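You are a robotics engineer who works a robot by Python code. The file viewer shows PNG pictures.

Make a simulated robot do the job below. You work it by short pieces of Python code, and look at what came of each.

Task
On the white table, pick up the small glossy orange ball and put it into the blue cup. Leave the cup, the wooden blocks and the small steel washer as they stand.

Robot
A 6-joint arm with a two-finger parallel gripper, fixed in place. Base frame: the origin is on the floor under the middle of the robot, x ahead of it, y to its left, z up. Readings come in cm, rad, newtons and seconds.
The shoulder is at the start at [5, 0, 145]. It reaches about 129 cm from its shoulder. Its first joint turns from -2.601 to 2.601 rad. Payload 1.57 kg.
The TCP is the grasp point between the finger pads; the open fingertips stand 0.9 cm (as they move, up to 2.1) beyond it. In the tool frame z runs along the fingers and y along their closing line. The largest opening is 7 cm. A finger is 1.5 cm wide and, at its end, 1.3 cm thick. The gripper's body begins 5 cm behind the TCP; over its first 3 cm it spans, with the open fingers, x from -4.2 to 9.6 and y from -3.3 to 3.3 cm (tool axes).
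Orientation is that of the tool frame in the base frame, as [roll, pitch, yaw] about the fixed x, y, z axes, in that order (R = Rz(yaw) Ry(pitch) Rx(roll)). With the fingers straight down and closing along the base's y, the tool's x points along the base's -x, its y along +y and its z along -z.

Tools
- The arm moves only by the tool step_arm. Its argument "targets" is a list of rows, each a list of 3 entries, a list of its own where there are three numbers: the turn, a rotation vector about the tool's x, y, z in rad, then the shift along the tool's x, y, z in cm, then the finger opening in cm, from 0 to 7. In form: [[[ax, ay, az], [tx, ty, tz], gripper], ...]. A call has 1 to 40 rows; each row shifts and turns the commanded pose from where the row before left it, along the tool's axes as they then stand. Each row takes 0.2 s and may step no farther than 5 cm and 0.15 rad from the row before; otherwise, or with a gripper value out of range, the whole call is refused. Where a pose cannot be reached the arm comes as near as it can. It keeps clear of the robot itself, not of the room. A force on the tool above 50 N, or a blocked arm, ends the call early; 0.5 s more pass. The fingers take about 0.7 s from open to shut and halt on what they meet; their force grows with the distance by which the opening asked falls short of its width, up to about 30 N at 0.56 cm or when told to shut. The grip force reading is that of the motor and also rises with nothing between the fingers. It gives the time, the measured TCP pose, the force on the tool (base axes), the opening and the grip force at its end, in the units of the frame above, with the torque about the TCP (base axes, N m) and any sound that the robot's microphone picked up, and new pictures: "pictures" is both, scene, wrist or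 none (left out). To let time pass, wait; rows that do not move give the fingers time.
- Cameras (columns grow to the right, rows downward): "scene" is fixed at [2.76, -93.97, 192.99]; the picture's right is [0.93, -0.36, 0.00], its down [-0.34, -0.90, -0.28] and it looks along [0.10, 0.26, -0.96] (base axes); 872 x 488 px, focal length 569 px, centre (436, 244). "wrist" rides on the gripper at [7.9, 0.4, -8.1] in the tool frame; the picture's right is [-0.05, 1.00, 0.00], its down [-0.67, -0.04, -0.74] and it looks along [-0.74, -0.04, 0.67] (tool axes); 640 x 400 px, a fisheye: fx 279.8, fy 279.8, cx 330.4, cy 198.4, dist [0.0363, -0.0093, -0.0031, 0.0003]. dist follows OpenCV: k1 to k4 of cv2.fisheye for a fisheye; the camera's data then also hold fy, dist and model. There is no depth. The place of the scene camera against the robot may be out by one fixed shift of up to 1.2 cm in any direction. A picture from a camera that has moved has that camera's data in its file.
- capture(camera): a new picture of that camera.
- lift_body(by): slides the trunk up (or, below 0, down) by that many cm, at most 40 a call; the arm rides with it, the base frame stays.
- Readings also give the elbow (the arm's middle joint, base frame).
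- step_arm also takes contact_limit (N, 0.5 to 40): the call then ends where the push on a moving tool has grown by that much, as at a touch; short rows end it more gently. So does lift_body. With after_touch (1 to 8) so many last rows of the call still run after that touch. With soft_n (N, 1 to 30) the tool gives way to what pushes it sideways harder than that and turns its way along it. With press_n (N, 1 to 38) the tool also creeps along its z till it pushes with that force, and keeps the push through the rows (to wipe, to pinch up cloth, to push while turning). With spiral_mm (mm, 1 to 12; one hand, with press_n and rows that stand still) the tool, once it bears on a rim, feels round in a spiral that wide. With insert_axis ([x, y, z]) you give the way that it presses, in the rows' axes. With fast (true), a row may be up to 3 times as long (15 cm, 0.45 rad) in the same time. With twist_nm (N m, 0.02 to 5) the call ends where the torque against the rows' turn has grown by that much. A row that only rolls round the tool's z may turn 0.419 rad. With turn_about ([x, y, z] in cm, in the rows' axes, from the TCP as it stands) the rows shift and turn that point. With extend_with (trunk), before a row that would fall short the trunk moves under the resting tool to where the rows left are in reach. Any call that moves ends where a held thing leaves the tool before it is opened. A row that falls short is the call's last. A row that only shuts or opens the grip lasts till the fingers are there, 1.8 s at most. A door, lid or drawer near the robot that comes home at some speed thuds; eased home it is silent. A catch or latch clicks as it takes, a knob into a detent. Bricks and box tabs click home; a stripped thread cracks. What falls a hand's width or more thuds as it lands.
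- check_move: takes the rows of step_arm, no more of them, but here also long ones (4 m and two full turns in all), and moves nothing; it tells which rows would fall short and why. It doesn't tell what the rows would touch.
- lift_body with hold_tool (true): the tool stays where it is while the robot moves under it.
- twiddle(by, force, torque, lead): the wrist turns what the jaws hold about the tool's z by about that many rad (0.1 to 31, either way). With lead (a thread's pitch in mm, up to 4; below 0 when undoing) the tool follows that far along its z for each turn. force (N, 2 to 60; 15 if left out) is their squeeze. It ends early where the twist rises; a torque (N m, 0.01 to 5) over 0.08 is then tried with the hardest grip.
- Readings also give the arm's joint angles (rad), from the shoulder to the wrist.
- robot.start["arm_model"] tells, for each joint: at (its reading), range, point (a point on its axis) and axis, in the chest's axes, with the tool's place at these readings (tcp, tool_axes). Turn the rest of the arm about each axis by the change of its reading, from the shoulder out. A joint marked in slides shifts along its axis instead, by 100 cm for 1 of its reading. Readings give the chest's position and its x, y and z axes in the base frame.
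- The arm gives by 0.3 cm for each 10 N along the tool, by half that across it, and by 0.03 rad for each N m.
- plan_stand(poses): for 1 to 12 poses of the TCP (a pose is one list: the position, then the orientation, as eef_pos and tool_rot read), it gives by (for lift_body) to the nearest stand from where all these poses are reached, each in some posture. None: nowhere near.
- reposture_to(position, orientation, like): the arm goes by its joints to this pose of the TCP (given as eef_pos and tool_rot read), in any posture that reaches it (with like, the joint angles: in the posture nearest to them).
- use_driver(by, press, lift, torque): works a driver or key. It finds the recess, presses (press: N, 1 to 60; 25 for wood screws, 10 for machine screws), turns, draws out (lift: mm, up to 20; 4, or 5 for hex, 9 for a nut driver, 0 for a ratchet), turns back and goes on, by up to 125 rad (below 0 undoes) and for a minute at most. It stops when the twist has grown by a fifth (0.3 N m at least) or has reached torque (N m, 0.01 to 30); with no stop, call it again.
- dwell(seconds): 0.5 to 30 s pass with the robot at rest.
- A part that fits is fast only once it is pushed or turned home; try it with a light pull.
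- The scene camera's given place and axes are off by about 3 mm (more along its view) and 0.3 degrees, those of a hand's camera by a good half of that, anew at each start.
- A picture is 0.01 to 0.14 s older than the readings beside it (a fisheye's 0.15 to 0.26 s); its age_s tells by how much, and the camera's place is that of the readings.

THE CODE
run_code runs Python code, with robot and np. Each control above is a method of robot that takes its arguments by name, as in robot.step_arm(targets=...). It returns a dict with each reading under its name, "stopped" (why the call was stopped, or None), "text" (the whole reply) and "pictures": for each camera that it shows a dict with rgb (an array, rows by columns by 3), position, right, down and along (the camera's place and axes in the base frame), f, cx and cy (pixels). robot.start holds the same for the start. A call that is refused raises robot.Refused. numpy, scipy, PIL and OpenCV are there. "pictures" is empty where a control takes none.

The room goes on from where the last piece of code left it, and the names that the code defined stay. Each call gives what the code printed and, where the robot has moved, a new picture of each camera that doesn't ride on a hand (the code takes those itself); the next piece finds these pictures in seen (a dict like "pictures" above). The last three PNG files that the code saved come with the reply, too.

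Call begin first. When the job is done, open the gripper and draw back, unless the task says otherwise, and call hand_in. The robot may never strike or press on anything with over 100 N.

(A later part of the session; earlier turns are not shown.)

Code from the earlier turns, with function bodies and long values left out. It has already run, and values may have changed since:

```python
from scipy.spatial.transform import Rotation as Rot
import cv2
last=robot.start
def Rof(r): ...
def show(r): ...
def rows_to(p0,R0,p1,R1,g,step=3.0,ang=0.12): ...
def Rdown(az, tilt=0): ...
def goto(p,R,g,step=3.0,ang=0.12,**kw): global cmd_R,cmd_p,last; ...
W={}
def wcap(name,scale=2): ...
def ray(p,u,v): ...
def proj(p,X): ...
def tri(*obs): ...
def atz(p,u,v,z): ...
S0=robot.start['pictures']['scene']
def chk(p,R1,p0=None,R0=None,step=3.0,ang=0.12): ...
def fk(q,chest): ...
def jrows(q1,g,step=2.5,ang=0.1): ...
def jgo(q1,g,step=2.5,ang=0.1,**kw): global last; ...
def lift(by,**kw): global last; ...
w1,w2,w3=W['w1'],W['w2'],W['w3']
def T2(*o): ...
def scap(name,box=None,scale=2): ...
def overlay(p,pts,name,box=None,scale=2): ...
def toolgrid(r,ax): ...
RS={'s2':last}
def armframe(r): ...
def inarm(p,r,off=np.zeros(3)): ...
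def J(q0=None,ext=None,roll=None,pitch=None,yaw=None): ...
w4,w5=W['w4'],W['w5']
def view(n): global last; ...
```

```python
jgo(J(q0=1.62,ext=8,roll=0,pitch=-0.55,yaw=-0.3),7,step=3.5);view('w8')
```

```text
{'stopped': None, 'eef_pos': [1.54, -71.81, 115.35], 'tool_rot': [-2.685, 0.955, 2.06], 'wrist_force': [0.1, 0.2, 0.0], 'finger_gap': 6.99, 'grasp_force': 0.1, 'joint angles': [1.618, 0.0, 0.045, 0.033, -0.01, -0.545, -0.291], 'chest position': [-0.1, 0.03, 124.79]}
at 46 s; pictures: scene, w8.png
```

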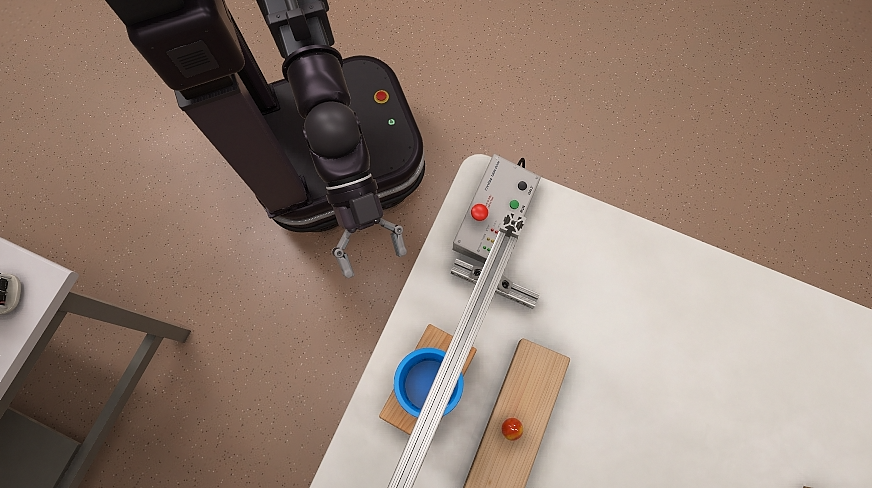

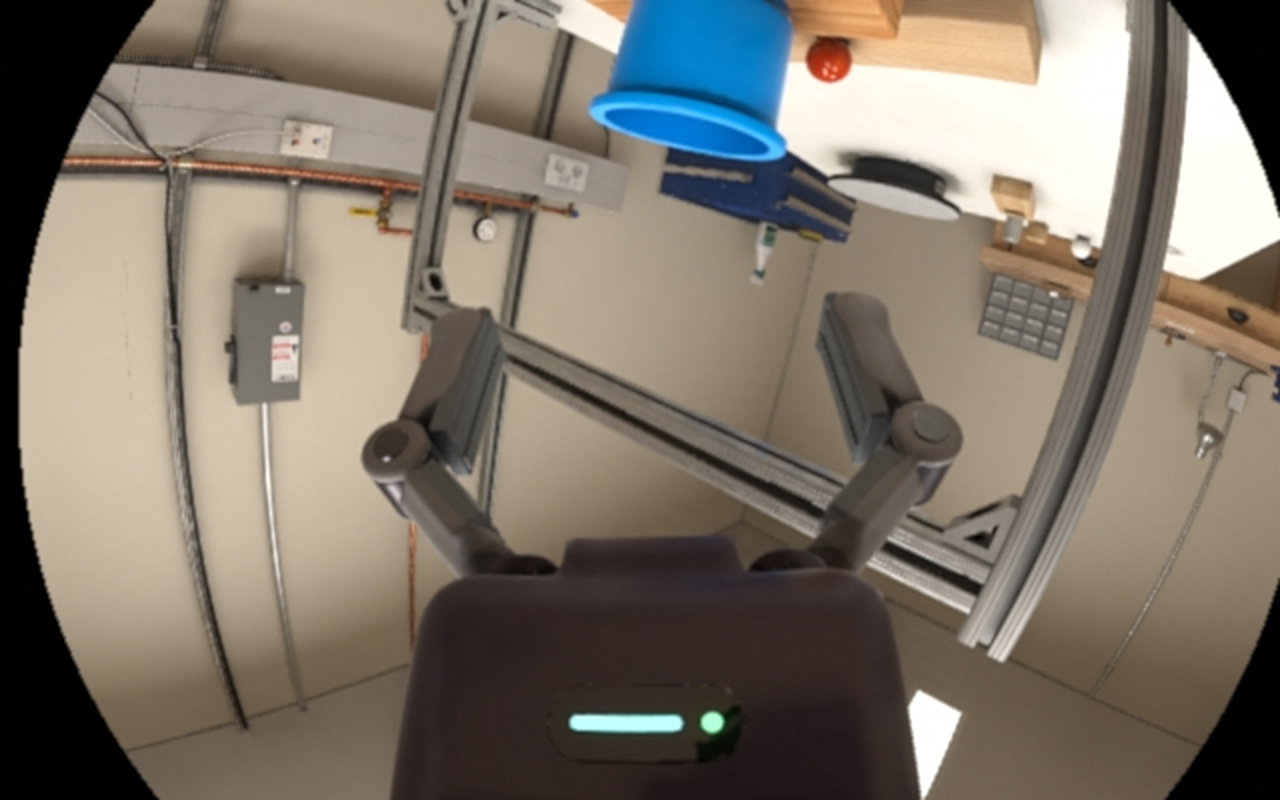

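```python
from scipy.optimize import least_squares
W['S']=S0
h=lambda u,v:(u/2-0.25,v/2-0.25)
s4=lambda u,v:(330+u/4-0.375,130+v/4-0.375)
OBS={
'ball':{'w1':h(677,480),'w3':h(812,201),'w4':h(776,322),'w6':h(665,369),'w7':h(704,481),'w8':h(829,59),'S':s4(730,1197)},
'blkb':{'w1':h(547,366),'w3':h(751,28),'w4':h(739,103),'w5':h(834,88),'w6':h(530,245),'w7':h(688,288)},
'blkt':{'w3':h(759,84),'w4':h(748,147),'w5':h(853,131),'w7':h(684,406),'S':s4(399,773)},
'blktr':{'w3':h(824,138),'w4':h(804,228),'w5':h(881,220),'w7':h(742,461),'w8':h(896,38),'S':s4(588,875)},
'blktl':{'w3':h(629,181),'w4':h(579,250),'w5':h(651,205),'S':s4(194,1146)},
'plank':{'w1':h(762,401),'w3':h(940,147),'w4':h(917,269),'w5':h(955,282),'w6':h(757,286),'w8':h(1037,84),'S':s4(963,912)},
'post':{'w3':h(1048,374),'w4':h(1128,427),'w5':h(1196,458),'S':s4(733,370)},
'red':{'w1':h(583,230),'w5':h(1109,39),'w6':h(578,88),'w7':h(1089,275),'S':s4(598,329)},
'green':{'w1':h(666,178),'w5':h(1144,69),'w6':h(668,36),'w7':h(1148,271),'S':s4(737,298)},
'cup':{'w3':h(727,227),'w4':h(692,302),'w5':h(773,276),'w6':h(536,420),'w8':h(688,126),'S':s4(395,1012)},
}
def corr(n,x):
    p=dict(W[n]) if isinstance(n,str) else dict(n)
    A=np.column_stack([p['right'],p['down'],p['along']])
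    if p.get('model')=='fisheye':
        p['position']=p['position']+A@x[3:6];A=A@Rot.from_rotvec(x[0:3]).as_matrix()
    else:
        p['position']=p['position']+x[9:12];A=A@Rot.from_rotvec(x[6:9]).as_matrix()
    p['right'],p['down'],p['along']=A.T
    return p
def BA(OBS):
    names=list(OBS)
    X0=[tri(*[(W[n],*uv) for n,uv in OBS[k].items()])[0] for k in names]
    def f(x):
        r=[];C={}
        for i,k in enumerate(names):
            for n,uv in OBS[k].items():
                if n not in C:C[n]=corr(n,x)
                r+=list((proj(C[n],x[12+3*i:15+3*i])-uv)/0.8)
        r+=list(x[0:3]/0.005)+list(x[3:6]/0.25)+list(x[6:9]/0.006)+list(x[9:12]/0.8)
        return np.array(r)
    s=least_squares(f,np.r_[np.zeros(12),np.ravel(X0)],loss='soft_l1')
    x=s.x;print(x[:12].round(4))
    for i,k in enumerate(names):
        print(k,x[12+3*i:15+3*i].round(2),{n:(proj(corr(n,x),x[12+3*i:15+3*i])-uv).round(1).tolist() for n,uv in OBS[k].items()})
    return x
XC=BA(OBS)
```

```text
[-1.300e-03  3.600e-03 -4.000e-03 -1.010e-01  1.034e-01 -2.527e-01
  3.000e-04 -8.500e-03  1.000e-03 -1.430e-02  1.794e-01 -5.894e-01]
ball [  12.34 -100.54   96.53] {'w1': [5.7, -0.2], 'w3': [-0.5, 0.5], 'w4': [0.0, -0.4], 'w6': [-0.5, 0.1], 'w7': [0.0, -0.2], 'w8': [-0.0, 0.2], 'S': [-0.0, -0.1]}
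blkb [  5.8  -80.56  91.17] {'w1': [4.2, -0.1], 'w3': [-1.6, -0.8], 'w4': [-0.1, -0.1], 'w5': [0.1, 0.3], 'w6': [-0.5, -0.7], 'w7': [-0.0, 1.0]}
blkt [  5.79 -80.43  99.33] {'w3': [-0.1, -0.1], 'w4': [1.0, -1.1], 'w5': [1.1, 1.0], 'w7': [-1.0, -0.1], 'S': [-0.3, 0.9]}
blktr [ 11.47 -86.94  99.52] {'w3': [-1.1, 0.1], 'w4': [1.1, -0.6], 'w5': [0.1, 1.6], 'w7': [0.1, -0.2], 'w8': [0.0, -0.0], 'S': [-0.4, 0.2]}
blktl [ -6.59 -91.16  99.47] {'w3': [-1.3, -0.2], 'w4': [-0.1, 1.0], 'w5': [0.0, -0.4], 'S': [1.1, -0.2]}
plank [ 26.06 -93.64  94.41] {'w1': [5.2, -0.5], 'w3': [-0.4, -0.0], 'w4': [0.7, 0.3], 'w5': [0.6, 0.2], 'w6': [-0.4, -0.0], 'w8': [-0.2, -0.1], 'S': [-1.0, 0.2]}
post [ 19.04 -76.22 125.8 ] {'w3': [-1.5, 0.1], 'w4': [0.6, -0.8], 'w5': [-0.3, 0.5], 'S': [0.3, -0.2]}
red [ 21.06 -64.89  97.66] {'w1': [2.0, 1.4], 'w5': [0.4, 0.4], 'w6': [-1.0, -0.3], 'w7': [-0.1, -0.5], 'S': [-0.1, -0.1]}
green [ 28.07 -64.97  95.  ] {'w1': [1.1, 0.5], 'w5': [0.3, 0.2], 'w6': [-1.0, 0.1], 'w7': [-0.0, -0.5], 'S': [0.2, -0.3]}
cup [  2.42 -89.53 106.81] {'w3': [-0.2, -0.6], 'w4': [0.2, 0.9], 'w5': [0.7, 1.2], 'w6': [-1.2, -0.4], 'w8': [-0.3, -0.4], 'S': [0.1, -0.1]}
at 46 s; pictures: none, as the robot has not moved
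```

```python
for k in OBS: OBS[k].pop('w1',None)
XC=BA(OBS)
C={n:corr(n,XC) for n in W}
def T3(*o): return tri(*[(C[n],u/2-0.25,v/2-0.25) for n,u,v in o])
print('far post top',T3(('w3',570,495),('w7',372,744),('w8',415,331)))
print('gusset tip on rail',T3(('w4',1018,377),('w5',1110,400),('w8',943,540)))
print('gusset tip on post',T3(('w4',1044,316),('w5',1133,350),('w8',1020,503)))
for z in [124,125]:
    print(z,atz(C['S'],*s4(714,410),z),atz(C['S'],*s4(230,1432),z),atz(C['S'],*s4(335,1432),z),atz(C['S'],*s4(677,400),z),atz(C['S'],*s4(752,430),z))
print('cup',[atz(C['S'],*s4(*uv),106.6) for uv in [(255,1012),(535,1012),(395,869),(276,1012),(395,892)]])
print('ball d',atz(C['S'],*s4(686,1197),96.5),atz(C['S'],*s4(774,1197),96.5))
print('plank',[atz(C['S'],*s4(*uv),94.3) for uv in [(768,831),(963,912),(540,1430),(780,1430)]])
```

```text
[-3.200e-03  2.400e-03 -1.700e-03 -1.655e-01  3.130e-02 -2.748e-01
 -4.000e-04 -6.600e-03  2.300e-03 -1.845e-01  2.107e-01 -4.821e-01]
ball [  12.29 -100.66   96.52] {'w3': [-0.4, 0.5], 'w4': [0.2, -0.3], 'w6': [0.1, 0.1], 'w7': [0.3, -0.3], 'w8': [-0.2, 0.1], 'S': [0.1, -0.1]}
blkb [  5.76 -80.67  91.06] {'w3': [-1.6, -0.8], 'w4': [-0.1, 0.1], 'w5': [-0.1, 0.2], 'w6': [0.2, -0.6], 'w7': [0.3, 0.8]}
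blkt [  5.73 -80.51  99.29] {'w3': [-0.1, -0.1], 'w4': [1.0, -1.0], 'w5': [1.0, 1.0], 'w7': [-0.7, -0.1], 'S': [-0.5, 0.9]}
blktr [ 11.42 -87.02  99.51] {'w3': [-1.1, 0.1], 'w4': [1.3, -0.4], 'w5': [0.1, 1.5], 'w7': [0.4, -0.2], 'w8': [-0.2, -0.1], 'S': [-0.5, 0.2]}
blktl [ -6.67 -91.21  99.44] {'w3': [-1.3, -0.2], 'w4': [-0.0, 1.1], 'w5': [-0.1, -0.4], 'S': [1.1, -0.2]}
plank [ 26.08 -93.78  94.38] {'w3': [-0.2, -0.1], 'w4': [1.0, 0.3], 'w5': [0.7, 0.2], 'w6': [0.4, 0.0], 'w8': [-0.3, -0.4], 'S': [-0.7, 0.2]}
post [ 19.   -76.27 125.79] {'w3': [-1.4, 0.1], 'w4': [0.6, -0.6], 'w5': [-0.3, 0.4], 'S': [0.3, -0.2]}
red [ 21.08 -64.99  97.62] {'w5': [0.4, 0.4], 'w6': [-0.1, 0.1], 'w7': [-0.1, -0.3], 'S': [0.0, -0.1]}
green [ 28.11 -65.07  94.96] {'w5': [0.3, 0.2], 'w6': [-0.2, 0.4], 'w7': [-0.1, -0.4], 'S': [0.3, -0.2]}
cup [  2.34 -89.59 106.79] {'w3': [-0.2, -0.6], 'w4': [0.3, 1.0], 'w5': [0.7, 1.1], 'w6': [-0.7, -0.3], 'w8': [-0.4, -0.5], 'S': [-0.0, -0.1]}
far post top (array([ -17.33, -112.85,  125.78]), [0.05, 0.32, 0.27])
gusset tip on rail (array([ 15.6 , -78.18, 121.82]), [0.08, 0.05, 0.07])
gusset tip on post (array([ 17.61, -76.66, 119.13]), [0.09, 0.1, 0.03])
124 [ 18.31 -76.82 124.  ] [ -5.96 -99.43 124.  ] [  -3.22 -100.48  124.  ] [ 17.36 -76.1  124.  ] [ 19.17 -77.86 124.  ]
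125 [ 18.08 -77.07 125.  ] [ -5.83 -99.35 125.  ] [  -3.14 -100.38  125.  ] [ 17.14 -76.35 125.  ] [ 18.93 -78.09 125.  ]
cup [array([ -2.46, -87.76, 106.6 ]), array([  7.13, -91.45, 106.6 ]), array([  4.18, -84.75, 106.6 ]), array([ -1.74, -88.03, 106.6 ]), array([  3.88, -85.54, 106.6 ])]
ball d [  10.63 -100.04   96.5 ] [  13.92 -101.31   96.5 ]
plank [array([ 19.89, -87.7 ,  94.3 ]), array([ 26.23, -93.8 ,  94.3 ]), array([   1.94, -106.26,   94.3 ]), array([  10.88, -109.69,   94.3 ])]
at 46 s; pictures: none, as the robot has not moved
```

```python
BALL=np.array([12.29,-100.66,96.52]);CUP=np.array([2.34,-89.59]);RIM=107.0
PA=np.array([19.0,-76.3]);PB=np.array([-17.33,-112.85]);U=(PB-PA)/np.linalg.norm(PB-PA);LG=np.linalg.norm(PB-PA);N=np.array([-U[1],U[0]])
def sdbox(X,c,u,hs):
    d=X-np.array(c);l=np.stack([d[:,0]*u[0]+d[:,1]*u[1],-d[:,0]*u[1]+d[:,1]*u[0],d[:,2]],1)
    q=np.abs(l)-np.array(hs);return np.linalg.norm(np.maximum(q,0),axis=1)+np.minimum(q.max(1),0)
def sdring(X,c,r0,r1,z0,z1):
    r=np.linalg.norm(X[:,:2]-c,axis=1);q=np.stack([np.abs(r-(r0+r1)/2)-(r1-r0)/2,np.abs(X[:,2]-(z0+z1)/2)-(z1-z0)/2],1)
    return np.linalg.norm(np.maximum(q,0),axis=1)+np.minimum(q.max(1),0)
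b0=np.array([5.73,-80.55]);b1=np.array([11.42,-87.02]);b2=np.array([-6.67,-91.21]);ub=(b2-b0)/np.linalg.norm(b2-b0)
p0=np.array([19.89,-87.7]);p1=np.array([26.2,-93.8]);up_=np.array([1.94,-106.26])-p0;up_/=np.linalg.norm(up_)
BOX={'rail':([*((PA+PB)/2),123.3],U,[LG/2,1.3,1.4]),'postA':([*PA,108.5],U,[1.3,1.3,17.4]),'postB':([*PB,108.5],U,[1.3,1.3,17.4]),
'gus':([*(PA+U*2.6),120.9],U,[1.45,1.2,1.1]),'gus2':([*(PA+U*2.0),120],U,[0.8,1.2,1.0]),
'block':([*((b1+b2)/2),95.3],ub,[8.2,4.35,4.2]),'plank':([*((p0+p1)/2+up_*14),92.8],up_,[14,4.4,1.6]),
'foot':([*PA,93.5],U,[1.3,8,2.5]),'ctl':([*(PA-U*11),94.5],U,[9,6,3.6])}
def env(X):
    d={k:sdbox(X,*v) for k,v in BOX.items()}
    d['cup']=np.minimum.reduce([sdring(X,CUP,4.25,5.2,RIM-0.9,RIM),sdring(X,CUP,4.05,4.7,99.5,RIM),sdring(X,CUP,-4.5,4.5,99.5,100.3)])
    d['table']=X[:,2]-91.2
    return d
def pbox(lo,hi,s=0.6):
    g=[np.linspace(a,b,max(2,int((b-a)/s)+1)) for a,b in zip(lo,hi)];X=np.stack(np.meshgrid(*g,indexing='ij'),-1)
    m=np.zeros(X.shape[:3],bool);m[[0,-1]]=1;m[:,[0,-1]]=1;m[:,:,[0,-1]]=1;return X[m]
def pcyl(r,z0,z1,s=0.6):
    a=np.linspace(0,2*np.pi,int(2*np.pi*r/s)+4);return np.array([[r*np.cos(t),r*np.sin(t),z] for t in a for z in np.linspace(z0,z1,int((z1-z0)/s)+2)])
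def psph(r,n=300):
    i=np.arange(n)+.5;ph=np.arccos(1-2*i/n);t=np.pi*(1+5**.5)*i;return r*np.stack([np.cos(t)*np.sin(ph),np.sin(t)*np.sin(ph),np.cos(ph)],1)
ARM={'wrist':psph(3.85),'fore':np.vstack([pcyl(3.9,-10,-3.5),pcyl(4.3,-10.9,-10)])[:,[2,0,1]],'tube':pbox([-30,-2.9,-3],[-10.8,2.9,3.1],0.9),
'outer':pbox([-45,-4.5,-4],[-28,4.5,9],1.5),'holder':np.vstack([pbox([-13.7,-1.15,3],[-12.3,1.15,8.7]),pbox([-30,-.7,7],[-13,.7,8.4],0.9)])}
HAND={'yoke':np.vstack([pcyl(3.9,-18.6,-13),pcyl(3.65,-13,-9)]),'body':np.vstack([pbox([-2.3,-3.3,-9],[2.3,3.3,-5.2]),pbox([-4.2,-1.8,-9],[-2,1.8,-5])]),
'cam':np.vstack([pbox([6.9,-1.3,-10.3],[10,2.1,-7.2]),pbox([3.5,-.5,-11.6],[8.5,1,-8.6])])}
def ztip(g): return -1.3+np.sqrt(3.4**2-(g/2-0.9)**2)
def fingers(g):
    zt=ztip(g);o=[]
    for s in (1,-1):
        f=np.vstack([pbox([-.78,g/2,zt-3.3],[.78,g/2+1.3,zt],0.35),pbox([-.85,g/2+0.1,zt-4.5],[.85,g/2+1.7,zt-3.1],0.4)])
        l=np.array([[x,(1.9+.5)*(1-t)+(g/2+1.4)*t,-5.3*(1-t)+(zt-4.2)*t] for t in np.linspace(0,1,6) for x in(-.7,.7)])
        f=np.vstack([f,l]);f[:,1]*=s;o.append(f)
    return np.vstack(o)
HELD=np.array([0,0,0.8])
def robotpts(q,cz,g,ball=False):
    P,R=fk(q,[0,0,cz]);wc=P-18.6*R[:,2];er=np.array([np.cos(q[0]),-np.sin(q[0]),0]);A=np.column_stack([er,np.cross([0,0,1],er),[0,0,1]])
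    o={k:v@A.T+wc for k,v in ARM.items()};o.update({k:v@R.T+P for k,v in HAND.items()});o['fing']=fingers(g)@R.T+P
    if ball:o['ball']=(psph(1.76,100)+HELD)@R.T+P
    return o
def clear(q,cz,g,ball=False,n=4,skip=()):
    res=[]
    for k,X in robotpts(q,cz,g,ball).items():
        for e,d in env(X).items():
            if (k,e) not in skip: res.append((round(float(d.min()),2),k,e))
    return sorted(res)[:n]
R0W=fk([1.571,0,0,0,0,-np.pi/2,0],[0,0,0])[0];print(R0W)
def ik(X,off,q0,tilt_r,yaw):
    # X = point at tool offset off; choose arm azimuth q0 and pitch; solve ext, roll, trunk
    def f(x):
        q=[q0,0,x[0]/200,x[0]/200,x[1],tilt_r,yaw];P,R=fk(q,[0,0,x[2]]);return P+R@off-X
    s=least_squares(f,[40,0,114]);x=s.x
    return np.array([q0,0,x[0]/200,x[0]/200,x[1],tilt_r,yaw]),x[2]
for th in [25,28,31,35]:
  for q0 in [1.50,1.49,1.48]:
    q,cz=ik(BALL,HELD,q0,-np.radians(90-th),-2.95)
    print(th,q0,q.round(3)[[2,4]],round(cz,1),clear(q,cz,5.5,skip=[('fing','plank')]),clear(q,cz+1.2,5.5,n=1,skip=[('fing','plank')]))
```

```text
[  5.01184937 -48.01191102 -18.59561907]
25 1.5 [0.224 0.007] 114.1 [(1.05, 'holder', 'rail'), (2.11, 'yoke', 'cup'), (3.18, 'tube', 'gus'), (3.28, 'tube', 'gus2')] [(1.05, 'holder', 'rail')]
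25 1.49 [ 0.224 -0.05 ] 114.1 [(0.54, 'holder', 'rail'), (2.64, 'yoke', 'cup'), (2.68, 'tube', 'gus2'), (2.76, 'holder', 'gus')] [(0.54, 'holder', 'rail')]
25 1.48 [ 0.223 -0.108] 114.0 [(0.04, 'holder', 'rail'), (1.97, 'holder', 'gus'), (2.24, 'tube', 'gus2'), (2.28, 'tube', 'postA')] [(0.04, 'holder', 'rail')]
28 1.5 [0.219 0.007] 113.6 [(1.66, 'yoke', 'cup'), (1.74, 'holder', 'rail'), (3.09, 'body', 'cup'), (3.55, 'holder', 'gus')] [(1.74, 'holder', 'rail')]
28 1.49 [ 0.219 -0.052] 113.6 [(1.23, 'holder', 'rail'), (2.21, 'yoke', 'cup'), (2.76, 'holder', 'gus'), (3.01, 'tube', 'gus2')] [(1.23, 'holder', 'rail')]
28 1.48 [ 0.219 -0.111] 113.5 [(0.74, 'holder', 'rail'), (1.97, 'holder', 'gus'), (2.28, 'tube', 'postA'), (2.64, 'tube', 'gus2')] [(0.74, 'holder', 'rail')]
31 1.5 [0.215 0.007] 113.1 [(1.26, 'yoke', 'cup'), (2.4, 'holder', 'rail'), (2.88, 'body', 'cup'), (3.47, 'fore', 'cup')] [(1.84, 'yoke', 'cup')]
31 1.49 [ 0.215 -0.053] 113.1 [(1.81, 'yoke', 'cup'), (1.9, 'holder', 'rail'), (2.77, 'holder', 'gus'), (3.05, 'tube', 'postA')] [(1.9, 'holder', 'rail')]
31 1.48 [ 0.215 -0.114] 113.0 [(1.42, 'holder', 'rail'), (2.0, 'holder', 'gus'), (2.28, 'tube', 'postA'), (2.37, 'yoke', 'cup')] [(1.41, 'holder', 'rail')]
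35 1.5 [0.209 0.008] 112.4 [(0.81, 'yoke', 'cup'), (2.63, 'body', 'cup'), (2.82, 'wrist', 'cup'), (3.08, 'fore', 'postA')] [(1.25, 'yoke', 'cup')]
35 1.49 [ 0.209 -0.056] 112.4 [(1.4, 'yoke', 'cup'), (2.45, 'fore', 'postA'), (2.88, 'holder', 'rail'), (2.93, 'body', 'cup')] [(1.79, 'yoke', 'cup')]
35 1.48 [ 0.209 -0.12 ] 112.3 [(1.81, 'fore', 'postA'), (1.98, 'yoke', 'cup'), (2.26, 'tube', 'postA'), (2.45, 'holder', 'gus')] [(1.81, 'fore', 'postA')]
at 46 s; pictures: none, as the robot has not moved
```

```python
def Q(q0,ext,roll,pitch,yaw): return np.array([q0,0,ext/200,ext/200,roll,pitch,yaw])
def pathcheck(wps,ball=False,skip=(),n=12):
    for (qa,za,ga),(qb,zb,gb) in zip(wps,wps[1:]):
        best={}
        for t in np.linspace(0,1,n):
            for d,k,e in clear(qa+(qb-qa)*t,za+(zb-za)*t,ga+(gb-ga)*t,ball,n=5,skip=skip):
                if d<best.get((k,e),(99,))[0]:best[(k,e)]=(d,round(t,2))
        print('to',np.round(fk(qb,[0,0,zb])[0],1),sorted([(v,k) for k,v in best.items()])[:4])
qg,zg=ik(BALL,HELD,1.488,-np.radians(59),-2.95);print(qg,zg)
wp=[(np.array(last['joint angles']),124.8,7),(Q(1.56,6,0,-0.14,-1.57),124.8,3.2),(Q(1.56,6,0,-0.14,-1.57),114.5,3.2),(Q(1.52,20,0,-0.14,-1.57),114.5,3.2),(Q(1.52,41,0,-0.14,-1.57),114.5,3.2),
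(Q(1.5,41.5,-0.03,-0.4,-1.57),114.5,3.2),(Q(1.495,41.5,-0.05,-0.55,-2.95),114.5,3.2),(Q(1.488,42.5,-0.06,-0.75,-2.95),114.5,6),(Q(1.488,42.5,-0.06,-0.75,-2.95),zg,6),(qg,zg,6)]
pathcheck(wp)
```

```text
[ 1.488       0.          0.21456069  0.21456069 -0.06545045 -1.02974426
 -2.95      ] 113.10605486349112
to [  5.8 -72.4 122.2] [((8.52, np.float64(1.0)), ('fing', 'rail')), ((9.54, np.float64(1.0)), ('fing', 'gus')), ((10.09, np.float64(1.0)), ('fing', 'gus2')), ((10.65, np.float64(1.0)), ('fing', 'postA'))]
to [  5.8 -72.4 111.9] [((8.51, np.float64(0.09)), ('fing', 'rail')), ((9.35, np.float64(0.27)), ('fing', 'gus')), ((9.91, np.float64(0.36)), ('fing', 'gus2')), ((10.65, np.float64(0.0)), ('fing', 'postA'))]
to [  9.4 -86.3 111.9] [((2.25, np.float64(1.0)), ('fing', 'cup')), ((4.06, np.float64(1.0)), ('body', 'postA')), ((4.6, np.float64(1.0)), ('yoke', 'postA')), ((5.03, np.float64(1.0)), ('body', 'gus2'))]
to [  10.5 -107.3  111.9] [((2.17, np.float64(0.18)), ('fing', 'cup')), ((2.38, np.float64(0.36)), ('body', 'cup')), ((2.91, np.float64(0.55)), ('yoke', 'cup')), ((3.49, np.float64(1.0)), ('fore', 'rail'))]
to [  12.4 -106.4  107.3] [((2.8, np.float64(1.0)), ('fore', 'gus')), ((2.83, np.float64(1.0)), ('tube', 'gus')), ((2.91, np.float64(1.0)), ('fore', 'postA')), ((2.96, np.float64(1.0)), ('fore', 'gus2'))]
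to [  12.5 -105.1  104.8] [((2.53, np.float64(1.0)), ('fore', 'gus')), ((2.58, np.float64(1.0)), ('fore', 'postA')), ((2.61, np.float64(1.0)), ('tube', 'gus')), ((2.68, np.float64(1.0)), ('fore', 'gus2'))]
to [  12.9 -103.8  101.9] [((2.11, np.float64(1.0)), ('holder', 'rail')), ((2.29, np.float64(1.0)), ('tube', 'gus2')), ((2.31, np.float64(0.82)), ('fore', 'gus')), ((2.35, np.float64(1.0)), ('tube', 'gus'))]
to [  12.9 -103.8  100.5] [((2.11, np.float64(0.0)), ('holder', 'rail')), ((2.29, np.float64(0.0)), ('tube', 'gus2')), ((2.31, np.float64(0.0)), ('fore', 'gus')), ((2.35, np.float64(0.0)), ('tube', 'gus'))]
to [  12.3 -100.2   97.2] [((1.08, np.float64(1.0)), ('fing', 'plank')), ((1.8, np.float64(1.0)), ('holder', 'rail')), ((1.93, np.float64(1.0)), ('yoke', 'cup')), ((2.62, np.float64(0.91)), ('holder', 'gus'))]
at 46 s; pictures: none, as the robot has not moved
```

```python
def cz(): return last['chest position'][2]
def czeff():
    return last['eef_pos'][2]-fk(last['joint angles'],[0,0,0])[0][2]
def now(ball=False,skip=()):
    print('czeff',round(czeff(),2),clear(np.array(last['joint angles']),czeff(),last['finger_gap'],ball,skip=skip))
jgo(Q(1.56,6,0,-0.14,-1.57),3.2)
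lift(114.5-czeff(),contact_limit=8)
now()
jgo(Q(1.52,16,0,-0.14,-1.57),3.2,step=1.5,contact_limit=6);now()
view('w9')
```

```text
{'stopped': None, 'eef_pos': [5.9, -72.47, 122.31], 'tool_rot': [-1.717, 0.0, -3.129], 'wrist_force': [0.0, -0.6, 0.0], 'finger_gap': 3.17, 'grasp_force': 0.0, 'joint angles': [1.559, 0.0, 0.037, 0.026, 0.01, -0.147, -1.58], 'chest position': [0.02, 0.03, 125.04]}
{'stopped': None, 'eef_pos': [5.79, -72.54, 111.82], 'tool_rot': [-1.714, 0.003, -3.13], 'wrist_force': [-0.3, -0.3, 0.1], 'finger_gap': 3.17, 'grasp_force': 0.1, 'joint angles': [1.56, 0.0, 0.037, 0.026, 0.017, -0.143, -1.585], 'chest position': [0.03, 0.1, 114.49]}
czeff 114.46 [(10.44, 'fing', 'cup'), (10.56, 'fing', 'postA'), (10.67, 'fing', 'gus'), (10.82, 'fing', 'gus2')]
{'stopped': None, 'eef_pos': [9.04, -82.11, 111.64], 'tool_rot': [-1.706, 0.0, -3.094], 'wrist_force': [-0.6, 0.0, -0.2], 'finger_gap': 3.17, 'grasp_force': 0.1, 'joint angles': [1.52, 0.0, 0.084, 0.075, -0.03, -0.136, -1.541], 'chest position': [-0.02, 0.05, 114.31]}
czeff 114.15 [(3.48, 'fing', 'cup'), (4.09, 'body', 'postA'), (5.72, 'yoke', 'postA'), (5.77, 'body', 'gus2')]
at 61 s; pictures: scene, w9.png
```

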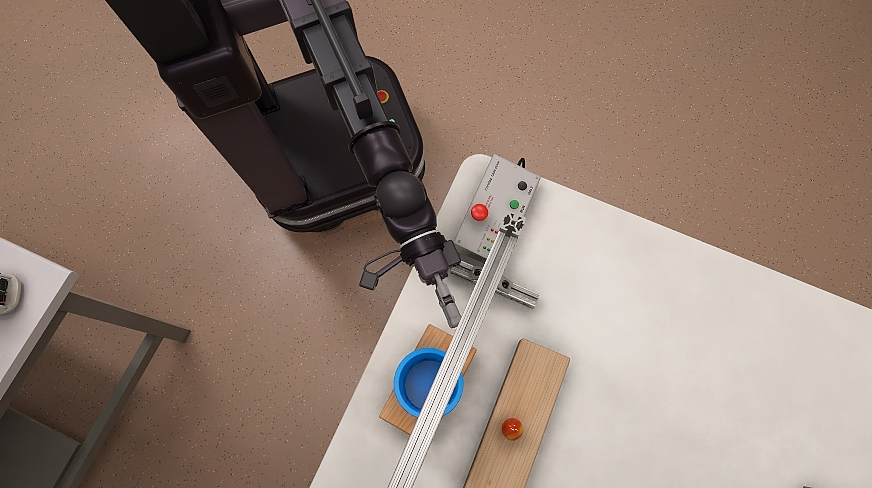

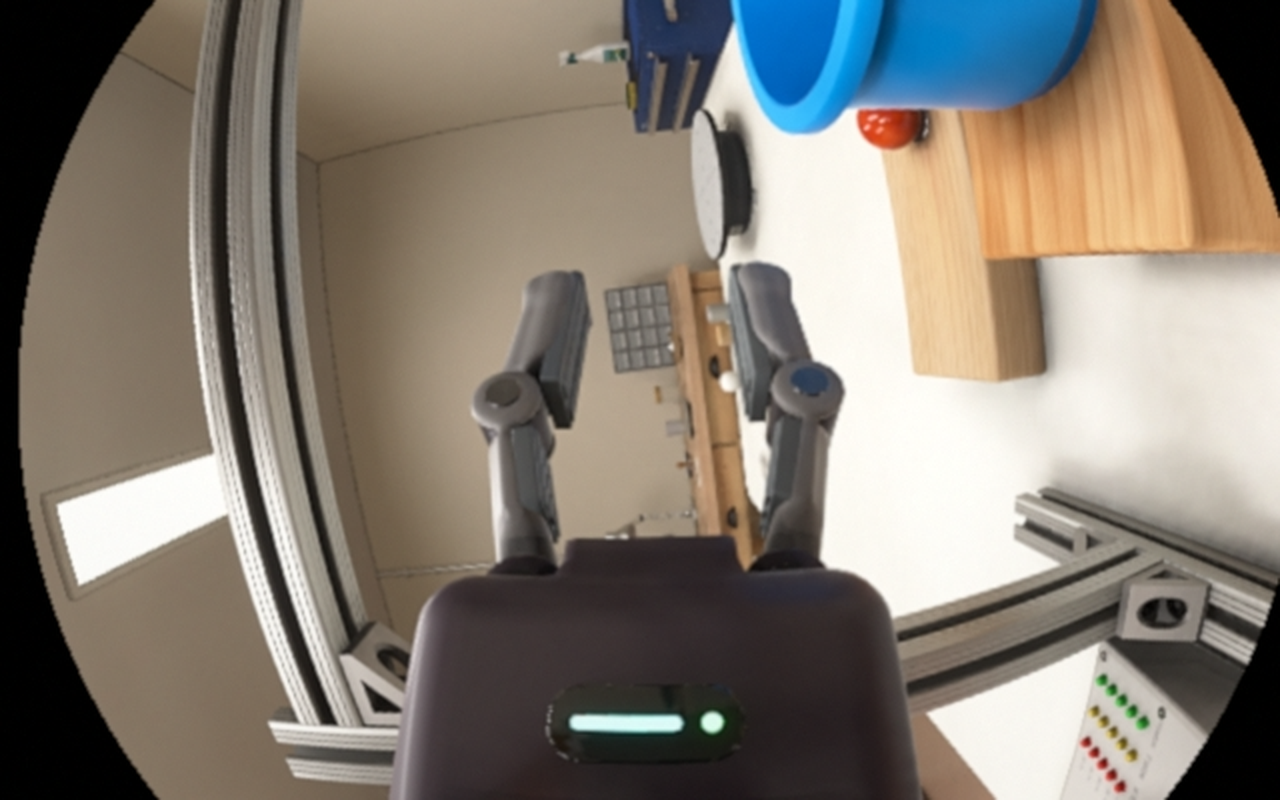

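```python
def boxedges(c,u,hs,s=1.0):
    o=[];A=np.array([[u[0],-u[1],0],[u[1],u[0],0],[0,0,1]])
    for ax in range(3):
        a,b=[i for i in range(3) if i!=ax]
        for sa in(-1,1):
            for sb in(-1,1):
                for t in np.arange(-hs[ax],hs[ax]+.01,s):
                    l=np.zeros(3);l[ax]=t;l[a]=sa*hs[a];l[b]=sb*hs[b];o.append(A@l+c)
    return o
def modelpts():
    pts=[]
    for k in['rail','postA','block','plank']: pts+=[(X,(255,0,255)) for X in boxedges(*BOX[k])]
    for t in np.linspace(0,6.28,40):
        for r,z in[(5.15,RIM-0.4),(4.35,RIM)]: pts.append(([CUP[0]+r*np.cos(t),CUP[1]+r*np.sin(t),z],(255,255,0)))
    pts.append((BALL,(0,255,0)));return pts
overlay(corr('w9',XC),modelpts(),'a.png')
overlay(corr('w8',XC),modelpts(),'b.png')
```

```text
at 61 s; pictures: a.png, b.png
```

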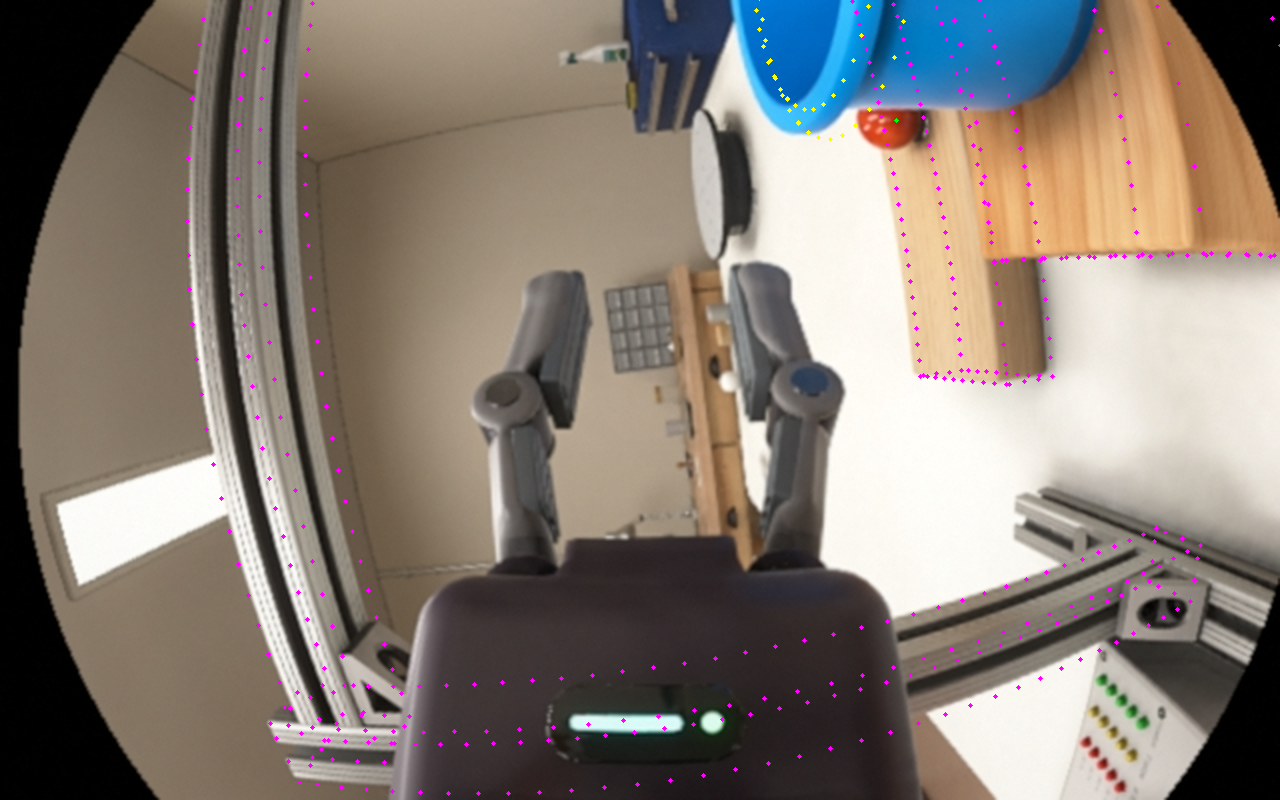

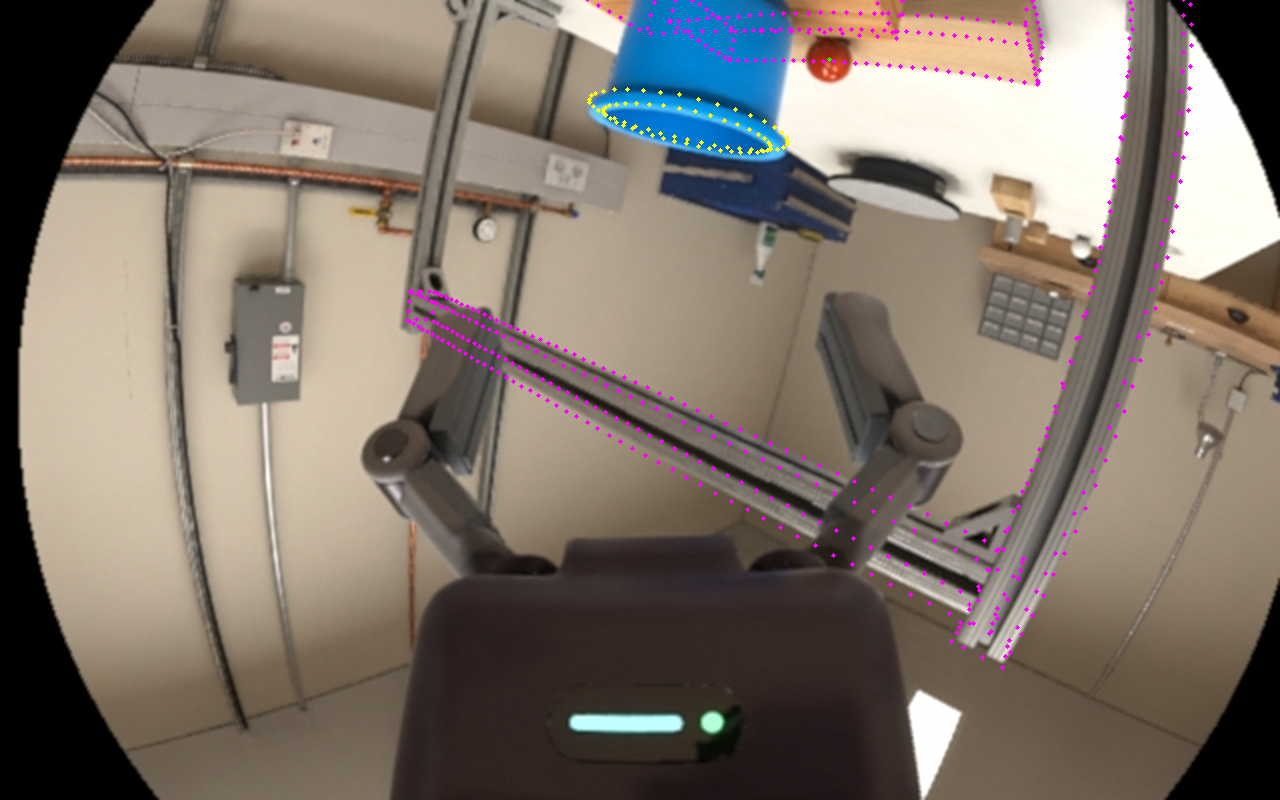

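```python
RIM=107.25
lift(0.7,contact_limit=8);now()
jgo(Q(1.515,29,0,-0.14,-1.57),3.2,step=1.5,contact_limit=4);now()
if last['stopped'] is None:
    jgo(Q(1.515,40.5,0,-0.14,-1.57),3.2,step=1.5,contact_limit=4);now()
view('w10')
```

```text
{'stopped': None, 'eef_pos': [9.16, -82.07, 112.59], 'tool_rot': [-1.704, 0.001, -3.094], 'wrist_force': [-1.0, 0.1, 0.7], 'finger_gap': 3.17, 'grasp_force': 0.1, 'joint angles': [1.52, 0.0, 0.084, 0.073, -0.03, -0.133, -1.541], 'chest position': [-0.11, 0.01, 115.08]}
czeff 115.04 [(3.94, 'fing', 'cup'), (4.09, 'body', 'postA'), (5.02, 'body', 'gus2'), (5.34, 'body', 'gus')]
{'stopped': None, 'eef_pos': [10.38, -95.33, 112.36], 'tool_rot': [-1.718, 0.006, -3.085], 'wrist_force': [-0.4, 0.3, 0.4], 'finger_gap': 3.17, 'grasp_force': 0.1, 'joint angles': [1.513, 0.0, 0.15, 0.141, -0.003, -0.148, -1.564], 'chest position': [-0.04, -0.02, 115.17]}
czeff 115.09 [(2.64, 'body', 'cup'), (3.39, 'fing', 'cup'), (3.64, 'yoke', 'gus'), (3.67, 'yoke', 'cup')]
{'stopped': None, 'eef_pos': [11.03, -106.78, 112.49], 'tool_rot': [-1.712, -0.002, -3.08], 'wrist_force': [0.3, -0.9, 1.0], 'finger_gap': 3.17, 'grasp_force': 0.0, 'joint angles': [1.517, 0.0, 0.208, 0.199, 0.045, -0.141, -1.62], 'chest position': [-0.05, -0.02, 115.17]}
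czeff 115.09 [(2.9, 'fore', 'rail'), (3.04, 'wrist', 'rail'), (3.11, 'yoke', 'rail'), (3.35, 'fore', 'gus')]
at 74 s; pictures: scene, w10.png
```

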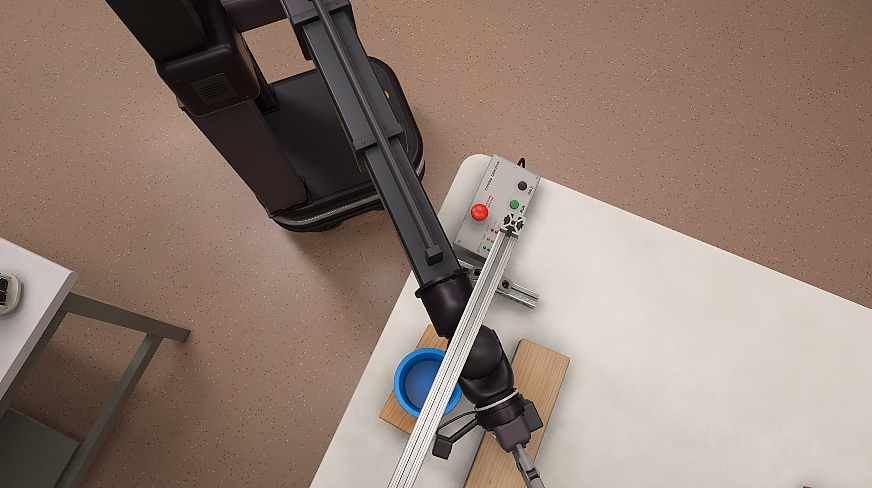

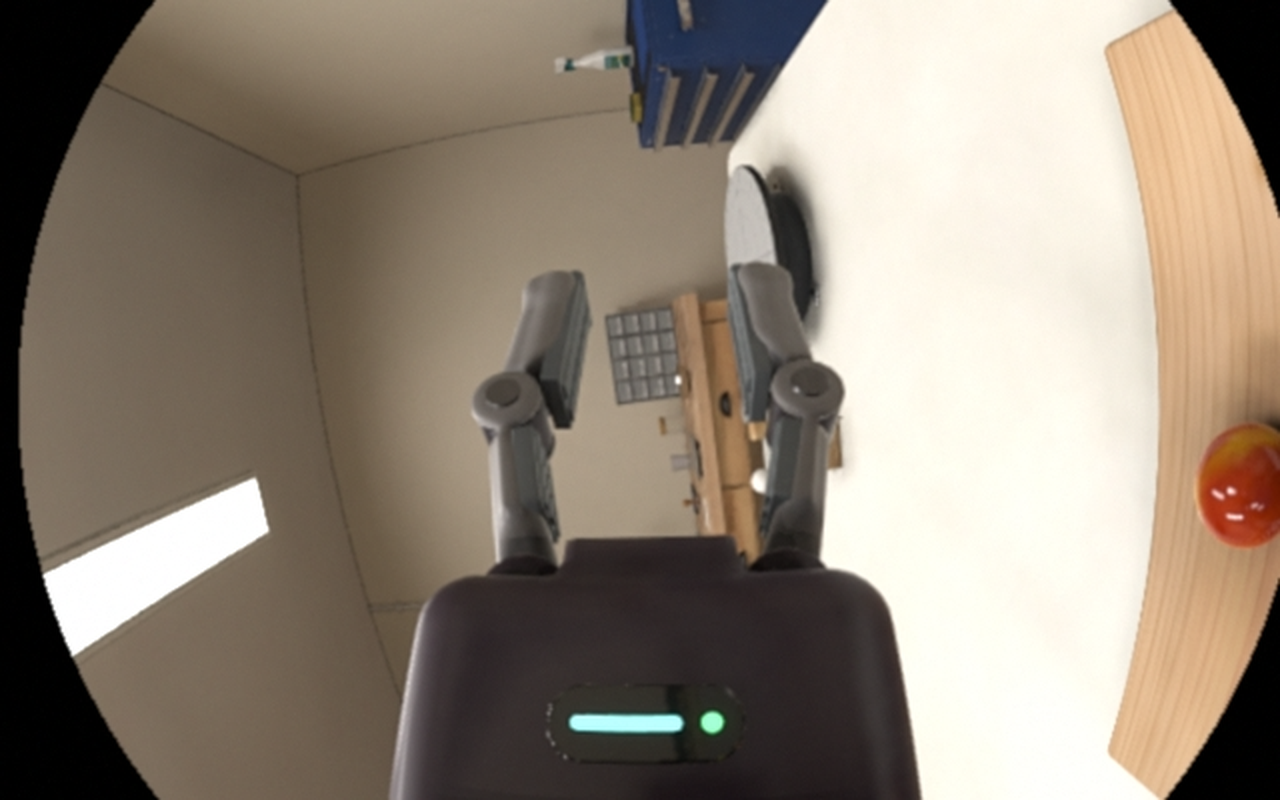

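```python
z=czeff()
wp=[(np.array(last['joint angles']),z,3.2),(Q(1.5,41.3,-0.03,-0.42,-1.57),z,3.2),(Q(1.495,41.3,-0.05,-0.58,-2.93),z,3.2),(Q(1.491,42,-0.055,-0.8,-2.93),z,6)]
pathcheck(wp)
for q,_,g in wp[1:]:
    print(robot.check_move(targets=jrows(q,g,1.2,0.08))['text'])
    jgo(q,g,step=1.2,ang=0.08,contact_limit=4);now()
    if last['stopped']: break
view('w11')
```

```text
to [  12.3 -106.1  107.5] [((2.33, np.float64(1.0)), ('fore', 'gus')), ((2.42, np.float64(1.0)), ('tube', 'gus')), ((2.59, np.float64(1.0)), ('fore', 'gus2')), ((2.8, np.float64(1.0)), ('fore', 'postA'))]
to [  12.5 -104.6  104.9] [((2.08, np.float64(1.0)), ('fore', 'gus')), ((2.15, np.float64(1.0)), ('tube', 'gus')), ((2.26, np.float64(1.0)), ('fore', 'gus2')), ((2.46, np.float64(1.0)), ('fore', 'postA'))]
to [  12.5 -102.7  101.8] [((1.89, np.float64(1.0)), ('fore', 'gus')), ((1.95, np.float64(1.0)), ('tube', 'gus')), ((2.2, np.float64(1.0)), ('tube', 'gus2')), ((2.22, np.float64(0.36)), ('fore', 'gus2'))]
every row is in reach
{'stopped': None, 'eef_pos': [12.39, -105.97, 107.64], 'tool_rot': [-1.991, -0.031, -3.068], 'wrist_force': [-0.3, 0.4, 0.4], 'finger_gap': 3.17, 'grasp_force': 0.0, 'joint angles': [1.499, 0.0, 0.211, 0.202, -0.024, -0.419, -1.574], 'chest position': [-0.04, -0.01, 115.17]}
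czeff 115.19 [(2.21, 'fore', 'gus'), (2.3, 'tube', 'gus'), (2.48, 'fore', 'gus2'), (2.73, 'fore', 'postA')]
every row is in reach
{'stopped': None, 'eef_pos': [12.29, -104.71, 104.98], 'tool_rot': [-2.91, -0.974, -1.805], 'wrist_force': [0.3, 0.5, 0.9], 'finger_gap': 3.17, 'grasp_force': 0.0, 'joint angles': [1.496, 0.0, 0.211, 0.202, -0.051, -0.579, -2.927], 'chest position': [-0.04, -0.01, 115.19]}
czeff 115.13 [(2.1, 'fore', 'gus'), (2.18, 'tube', 'gus'), (2.31, 'fore', 'gus2'), (2.53, 'fore', 'postA')]
every row is in reach
{'stopped': None, 'eef_pos': [12.53, -102.68, 101.76], 'tool_rot': [-3.015, -0.763, -1.73], 'wrist_force': [-1.4, 0.0, -0.1], 'finger_gap': 5.96, 'grasp_force': 0.0, 'joint angles': [1.491, 0.0, 0.215, 0.206, -0.059, -0.803, -2.927], 'chest position': [-0.12, -0.05, 115.24]}
czeff 115.11 [(1.89, 'fore', 'gus'), (1.96, 'tube', 'gus'), (2.2, 'tube', 'gus2'), (2.28, 'fore', 'gus2')]
at 83 s; pictures: scene, w11.png
```

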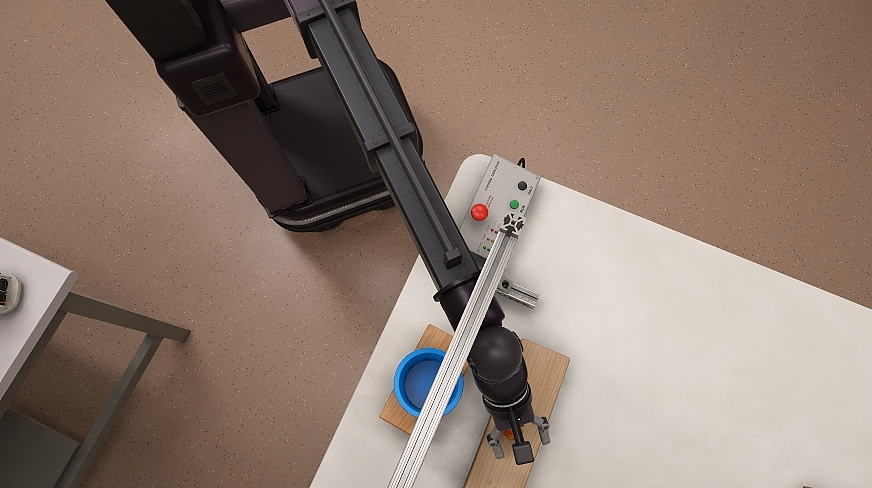

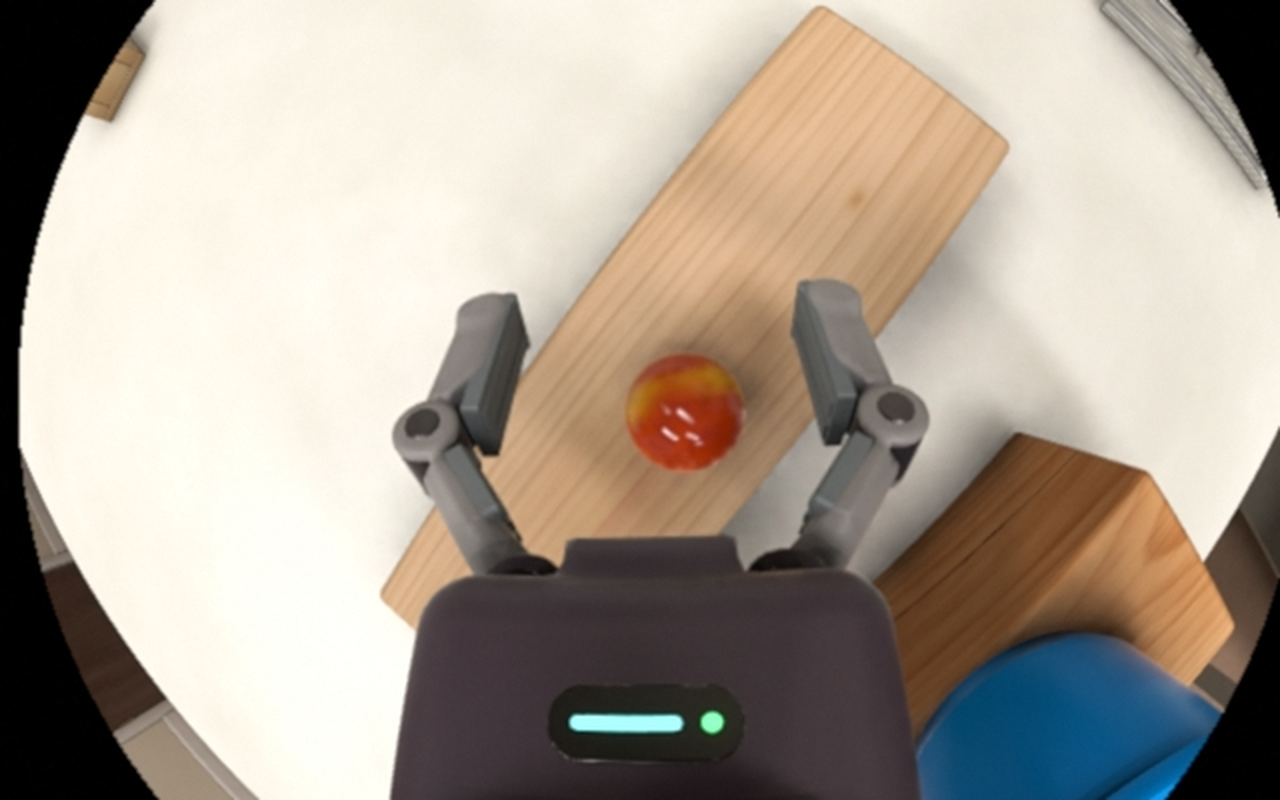

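```python
def ballfit(p):
    im=p['rgb'].astype(float);hsv=cv2.cvtColor(p['rgb'],cv2.COLOR_RGB2HSV)
    m=((hsv[...,1]>165)&((hsv[...,0]<28)|(hsv[...,0]>170))&(hsv[...,2]>70)).astype(np.uint8)
    c=proj(p,BALL) if True else None
    yy,xx=np.mgrid[:m.shape[0],:m.shape[1]];m[np.hypot(xx-c[0],yy-c[1])>60]=0
    m=cv2.morphologyEx(m,cv2.MORPH_OPEN,np.ones((3,3),np.uint8))
    cs,_=cv2.findContours(m,cv2.RETR_EXTERNAL,cv2.CHAIN_APPROX_NONE);cc=max(cs,key=cv2.contourArea)[:,0]
    D=np.array([ray(p,u,v)[1] for u,v in cc]);d0=D.mean(0)
    def f(x):
        d=x[:3]/np.linalg.norm(x[:3]);return np.r_[(np.arccos(np.clip(D@d,-1,1))-x[3])*280,np.linalg.norm(x[:3])-1]
    s=least_squares(f,np.r_[d0/np.linalg.norm(d0),0.1],loss='cauchy',f_scale=0.7);d=s.x[:3]/np.linalg.norm(s.x[:3]);a=s.x[3]+0.5/280
    return d,a,proj(p,p['position']+d),float(np.median(np.abs(s.fun)))
lift(113.4-czeff(),contact_limit=4);now();view('w12')
for n in['w11','w12']:
    p=corr(n,XC);d,a,uv,e=ballfit(p);print(n,uv,proj(p,BALL),a,e,'dist',np.linalg.norm(BALL-p['position']),'r',np.sin(a)*np.linalg.norm(BALL-p['position']))
    OBS['ball'][n]=tuple(uv)
OBS['ball']['w10']=h(1248,484)
OBS['blktr']['w9']=h(986,259);OBS['blkt']['w9']=h(1193,247);OBS['plank']['w9']=h(914,375)
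XC=BA(OBS)
```

```text
{'stopped': None, 'eef_pos': [12.43, -102.77, 100.1], 'tool_rot': [-3.015, -0.763, -1.73], 'wrist_force': [0.3, -0.7, -1.1], 'finger_gap': 5.96, 'grasp_force': 0.1, 'joint angles': [1.491, 0.0, 0.215, 0.206, -0.058, -0.803, -2.929], 'chest position': [0.01, 0.03, 113.42]}
czeff 113.45 [(2.1, 'yoke', 'cup'), (2.57, 'holder', 'rail'), (2.72, 'fore', 'postA'), (3.04, 'holder', 'gus')]
w11 [342.02763814 206.06501946] [350.57165685 211.3602272 ] 0.10258002938093554 0.4321000007120948 dist 17.045860367248757 r 1.7454998773732502
w12 [338.529828   210.23517747] [349.14484493 215.56864499] 0.11396346502810474 0.6589173945358429 dist 15.254859228800159 r 1.7347358887631783
[-3.000e-04  3.000e-03 -1.100e-03  5.590e-02  2.622e-01 -1.689e-01
 -1.000e-04 -4.800e-03  5.000e-04 -1.147e-01  1.529e-01 -4.640e-01]
ball [  12.6  -100.8    96.51] {'w3': [-0.2, 0.4], 'w4': [0.4, -0.1], 'w6': [0.4, -0.1], 'w7': [0.5, -0.3], 'w8': [-0.3, -0.1], 'S': [0.2, 0.2], 'w11': [-0.4, 0.5], 'w12': [0.7, -0.1], 'w10': [-0.2, -0.2]}
blkb [  6.03 -80.72  91.16] {'w3': [-1.6, -1.0], 'w4': [-0.0, 0.0], 'w5': [-0.2, 0.4], 'w6': [0.1, -0.9], 'w7': [0.3, 0.9]}
blkt [  6.02 -80.6   99.39] {'w3': [0.2, -0.2], 'w4': [1.2, -0.9], 'w5': [0.9, 1.3], 'w7': [-0.5, 0.1], 'S': [-0.3, 0.8], 'w9': [0.2, -0.1]}
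blktr [ 11.69 -87.11  99.55] {'w3': [-1.0, -0.2], 'w4': [1.3, -0.5], 'w5': [-0.0, 1.6], 'w7': [0.5, -0.2], 'w8': [-0.6, -0.5], 'S': [-0.5, 0.2], 'w9': [-0.4, 0.2]}
blktl [ -6.41 -91.31  99.47] {'w3': [-1.2, -0.4], 'w4': [-0.0, 1.1], 'w5': [-0.2, -0.2], 'S': [0.9, -0.3]}
plank [ 26.34 -93.81  94.53] {'w3': [-0.1, -0.1], 'w4': [1.2, 0.5], 'w5': [0.8, 0.5], 'w6': [0.5, -0.1], 'w8': [-0.7, -0.1], 'S': [-0.9, 0.0], 'w9': [0.6, -0.1]}
post [ 19.16 -76.37 125.94] {'w3': [-1.5, -0.1], 'w4': [0.8, -0.6], 'w5': [-0.3, 0.7], 'S': [0.2, -0.1]}
red [ 21.31 -65.09  97.77] {'w5': [0.1, 0.6], 'w6': [-0.3, -0.3], 'w7': [-0.2, -0.0], 'S': [-0.0, -0.1]}
green [ 28.33 -65.17  95.13] {'w5': [0.0, 0.4], 'w6': [-0.3, -0.1], 'w7': [-0.1, -0.1], 'S': [0.2, -0.2]}
cup [  2.6  -89.68 106.87] {'w3': [-0.0, -0.7], 'w4': [0.4, 1.1], 'w5': [0.6, 1.4], 'w6': [-0.7, -0.3], 'w8': [-0.6, -0.6], 'S': [-0.0, -0.2]}
at 85 s; pictures: scene, w12.png
```

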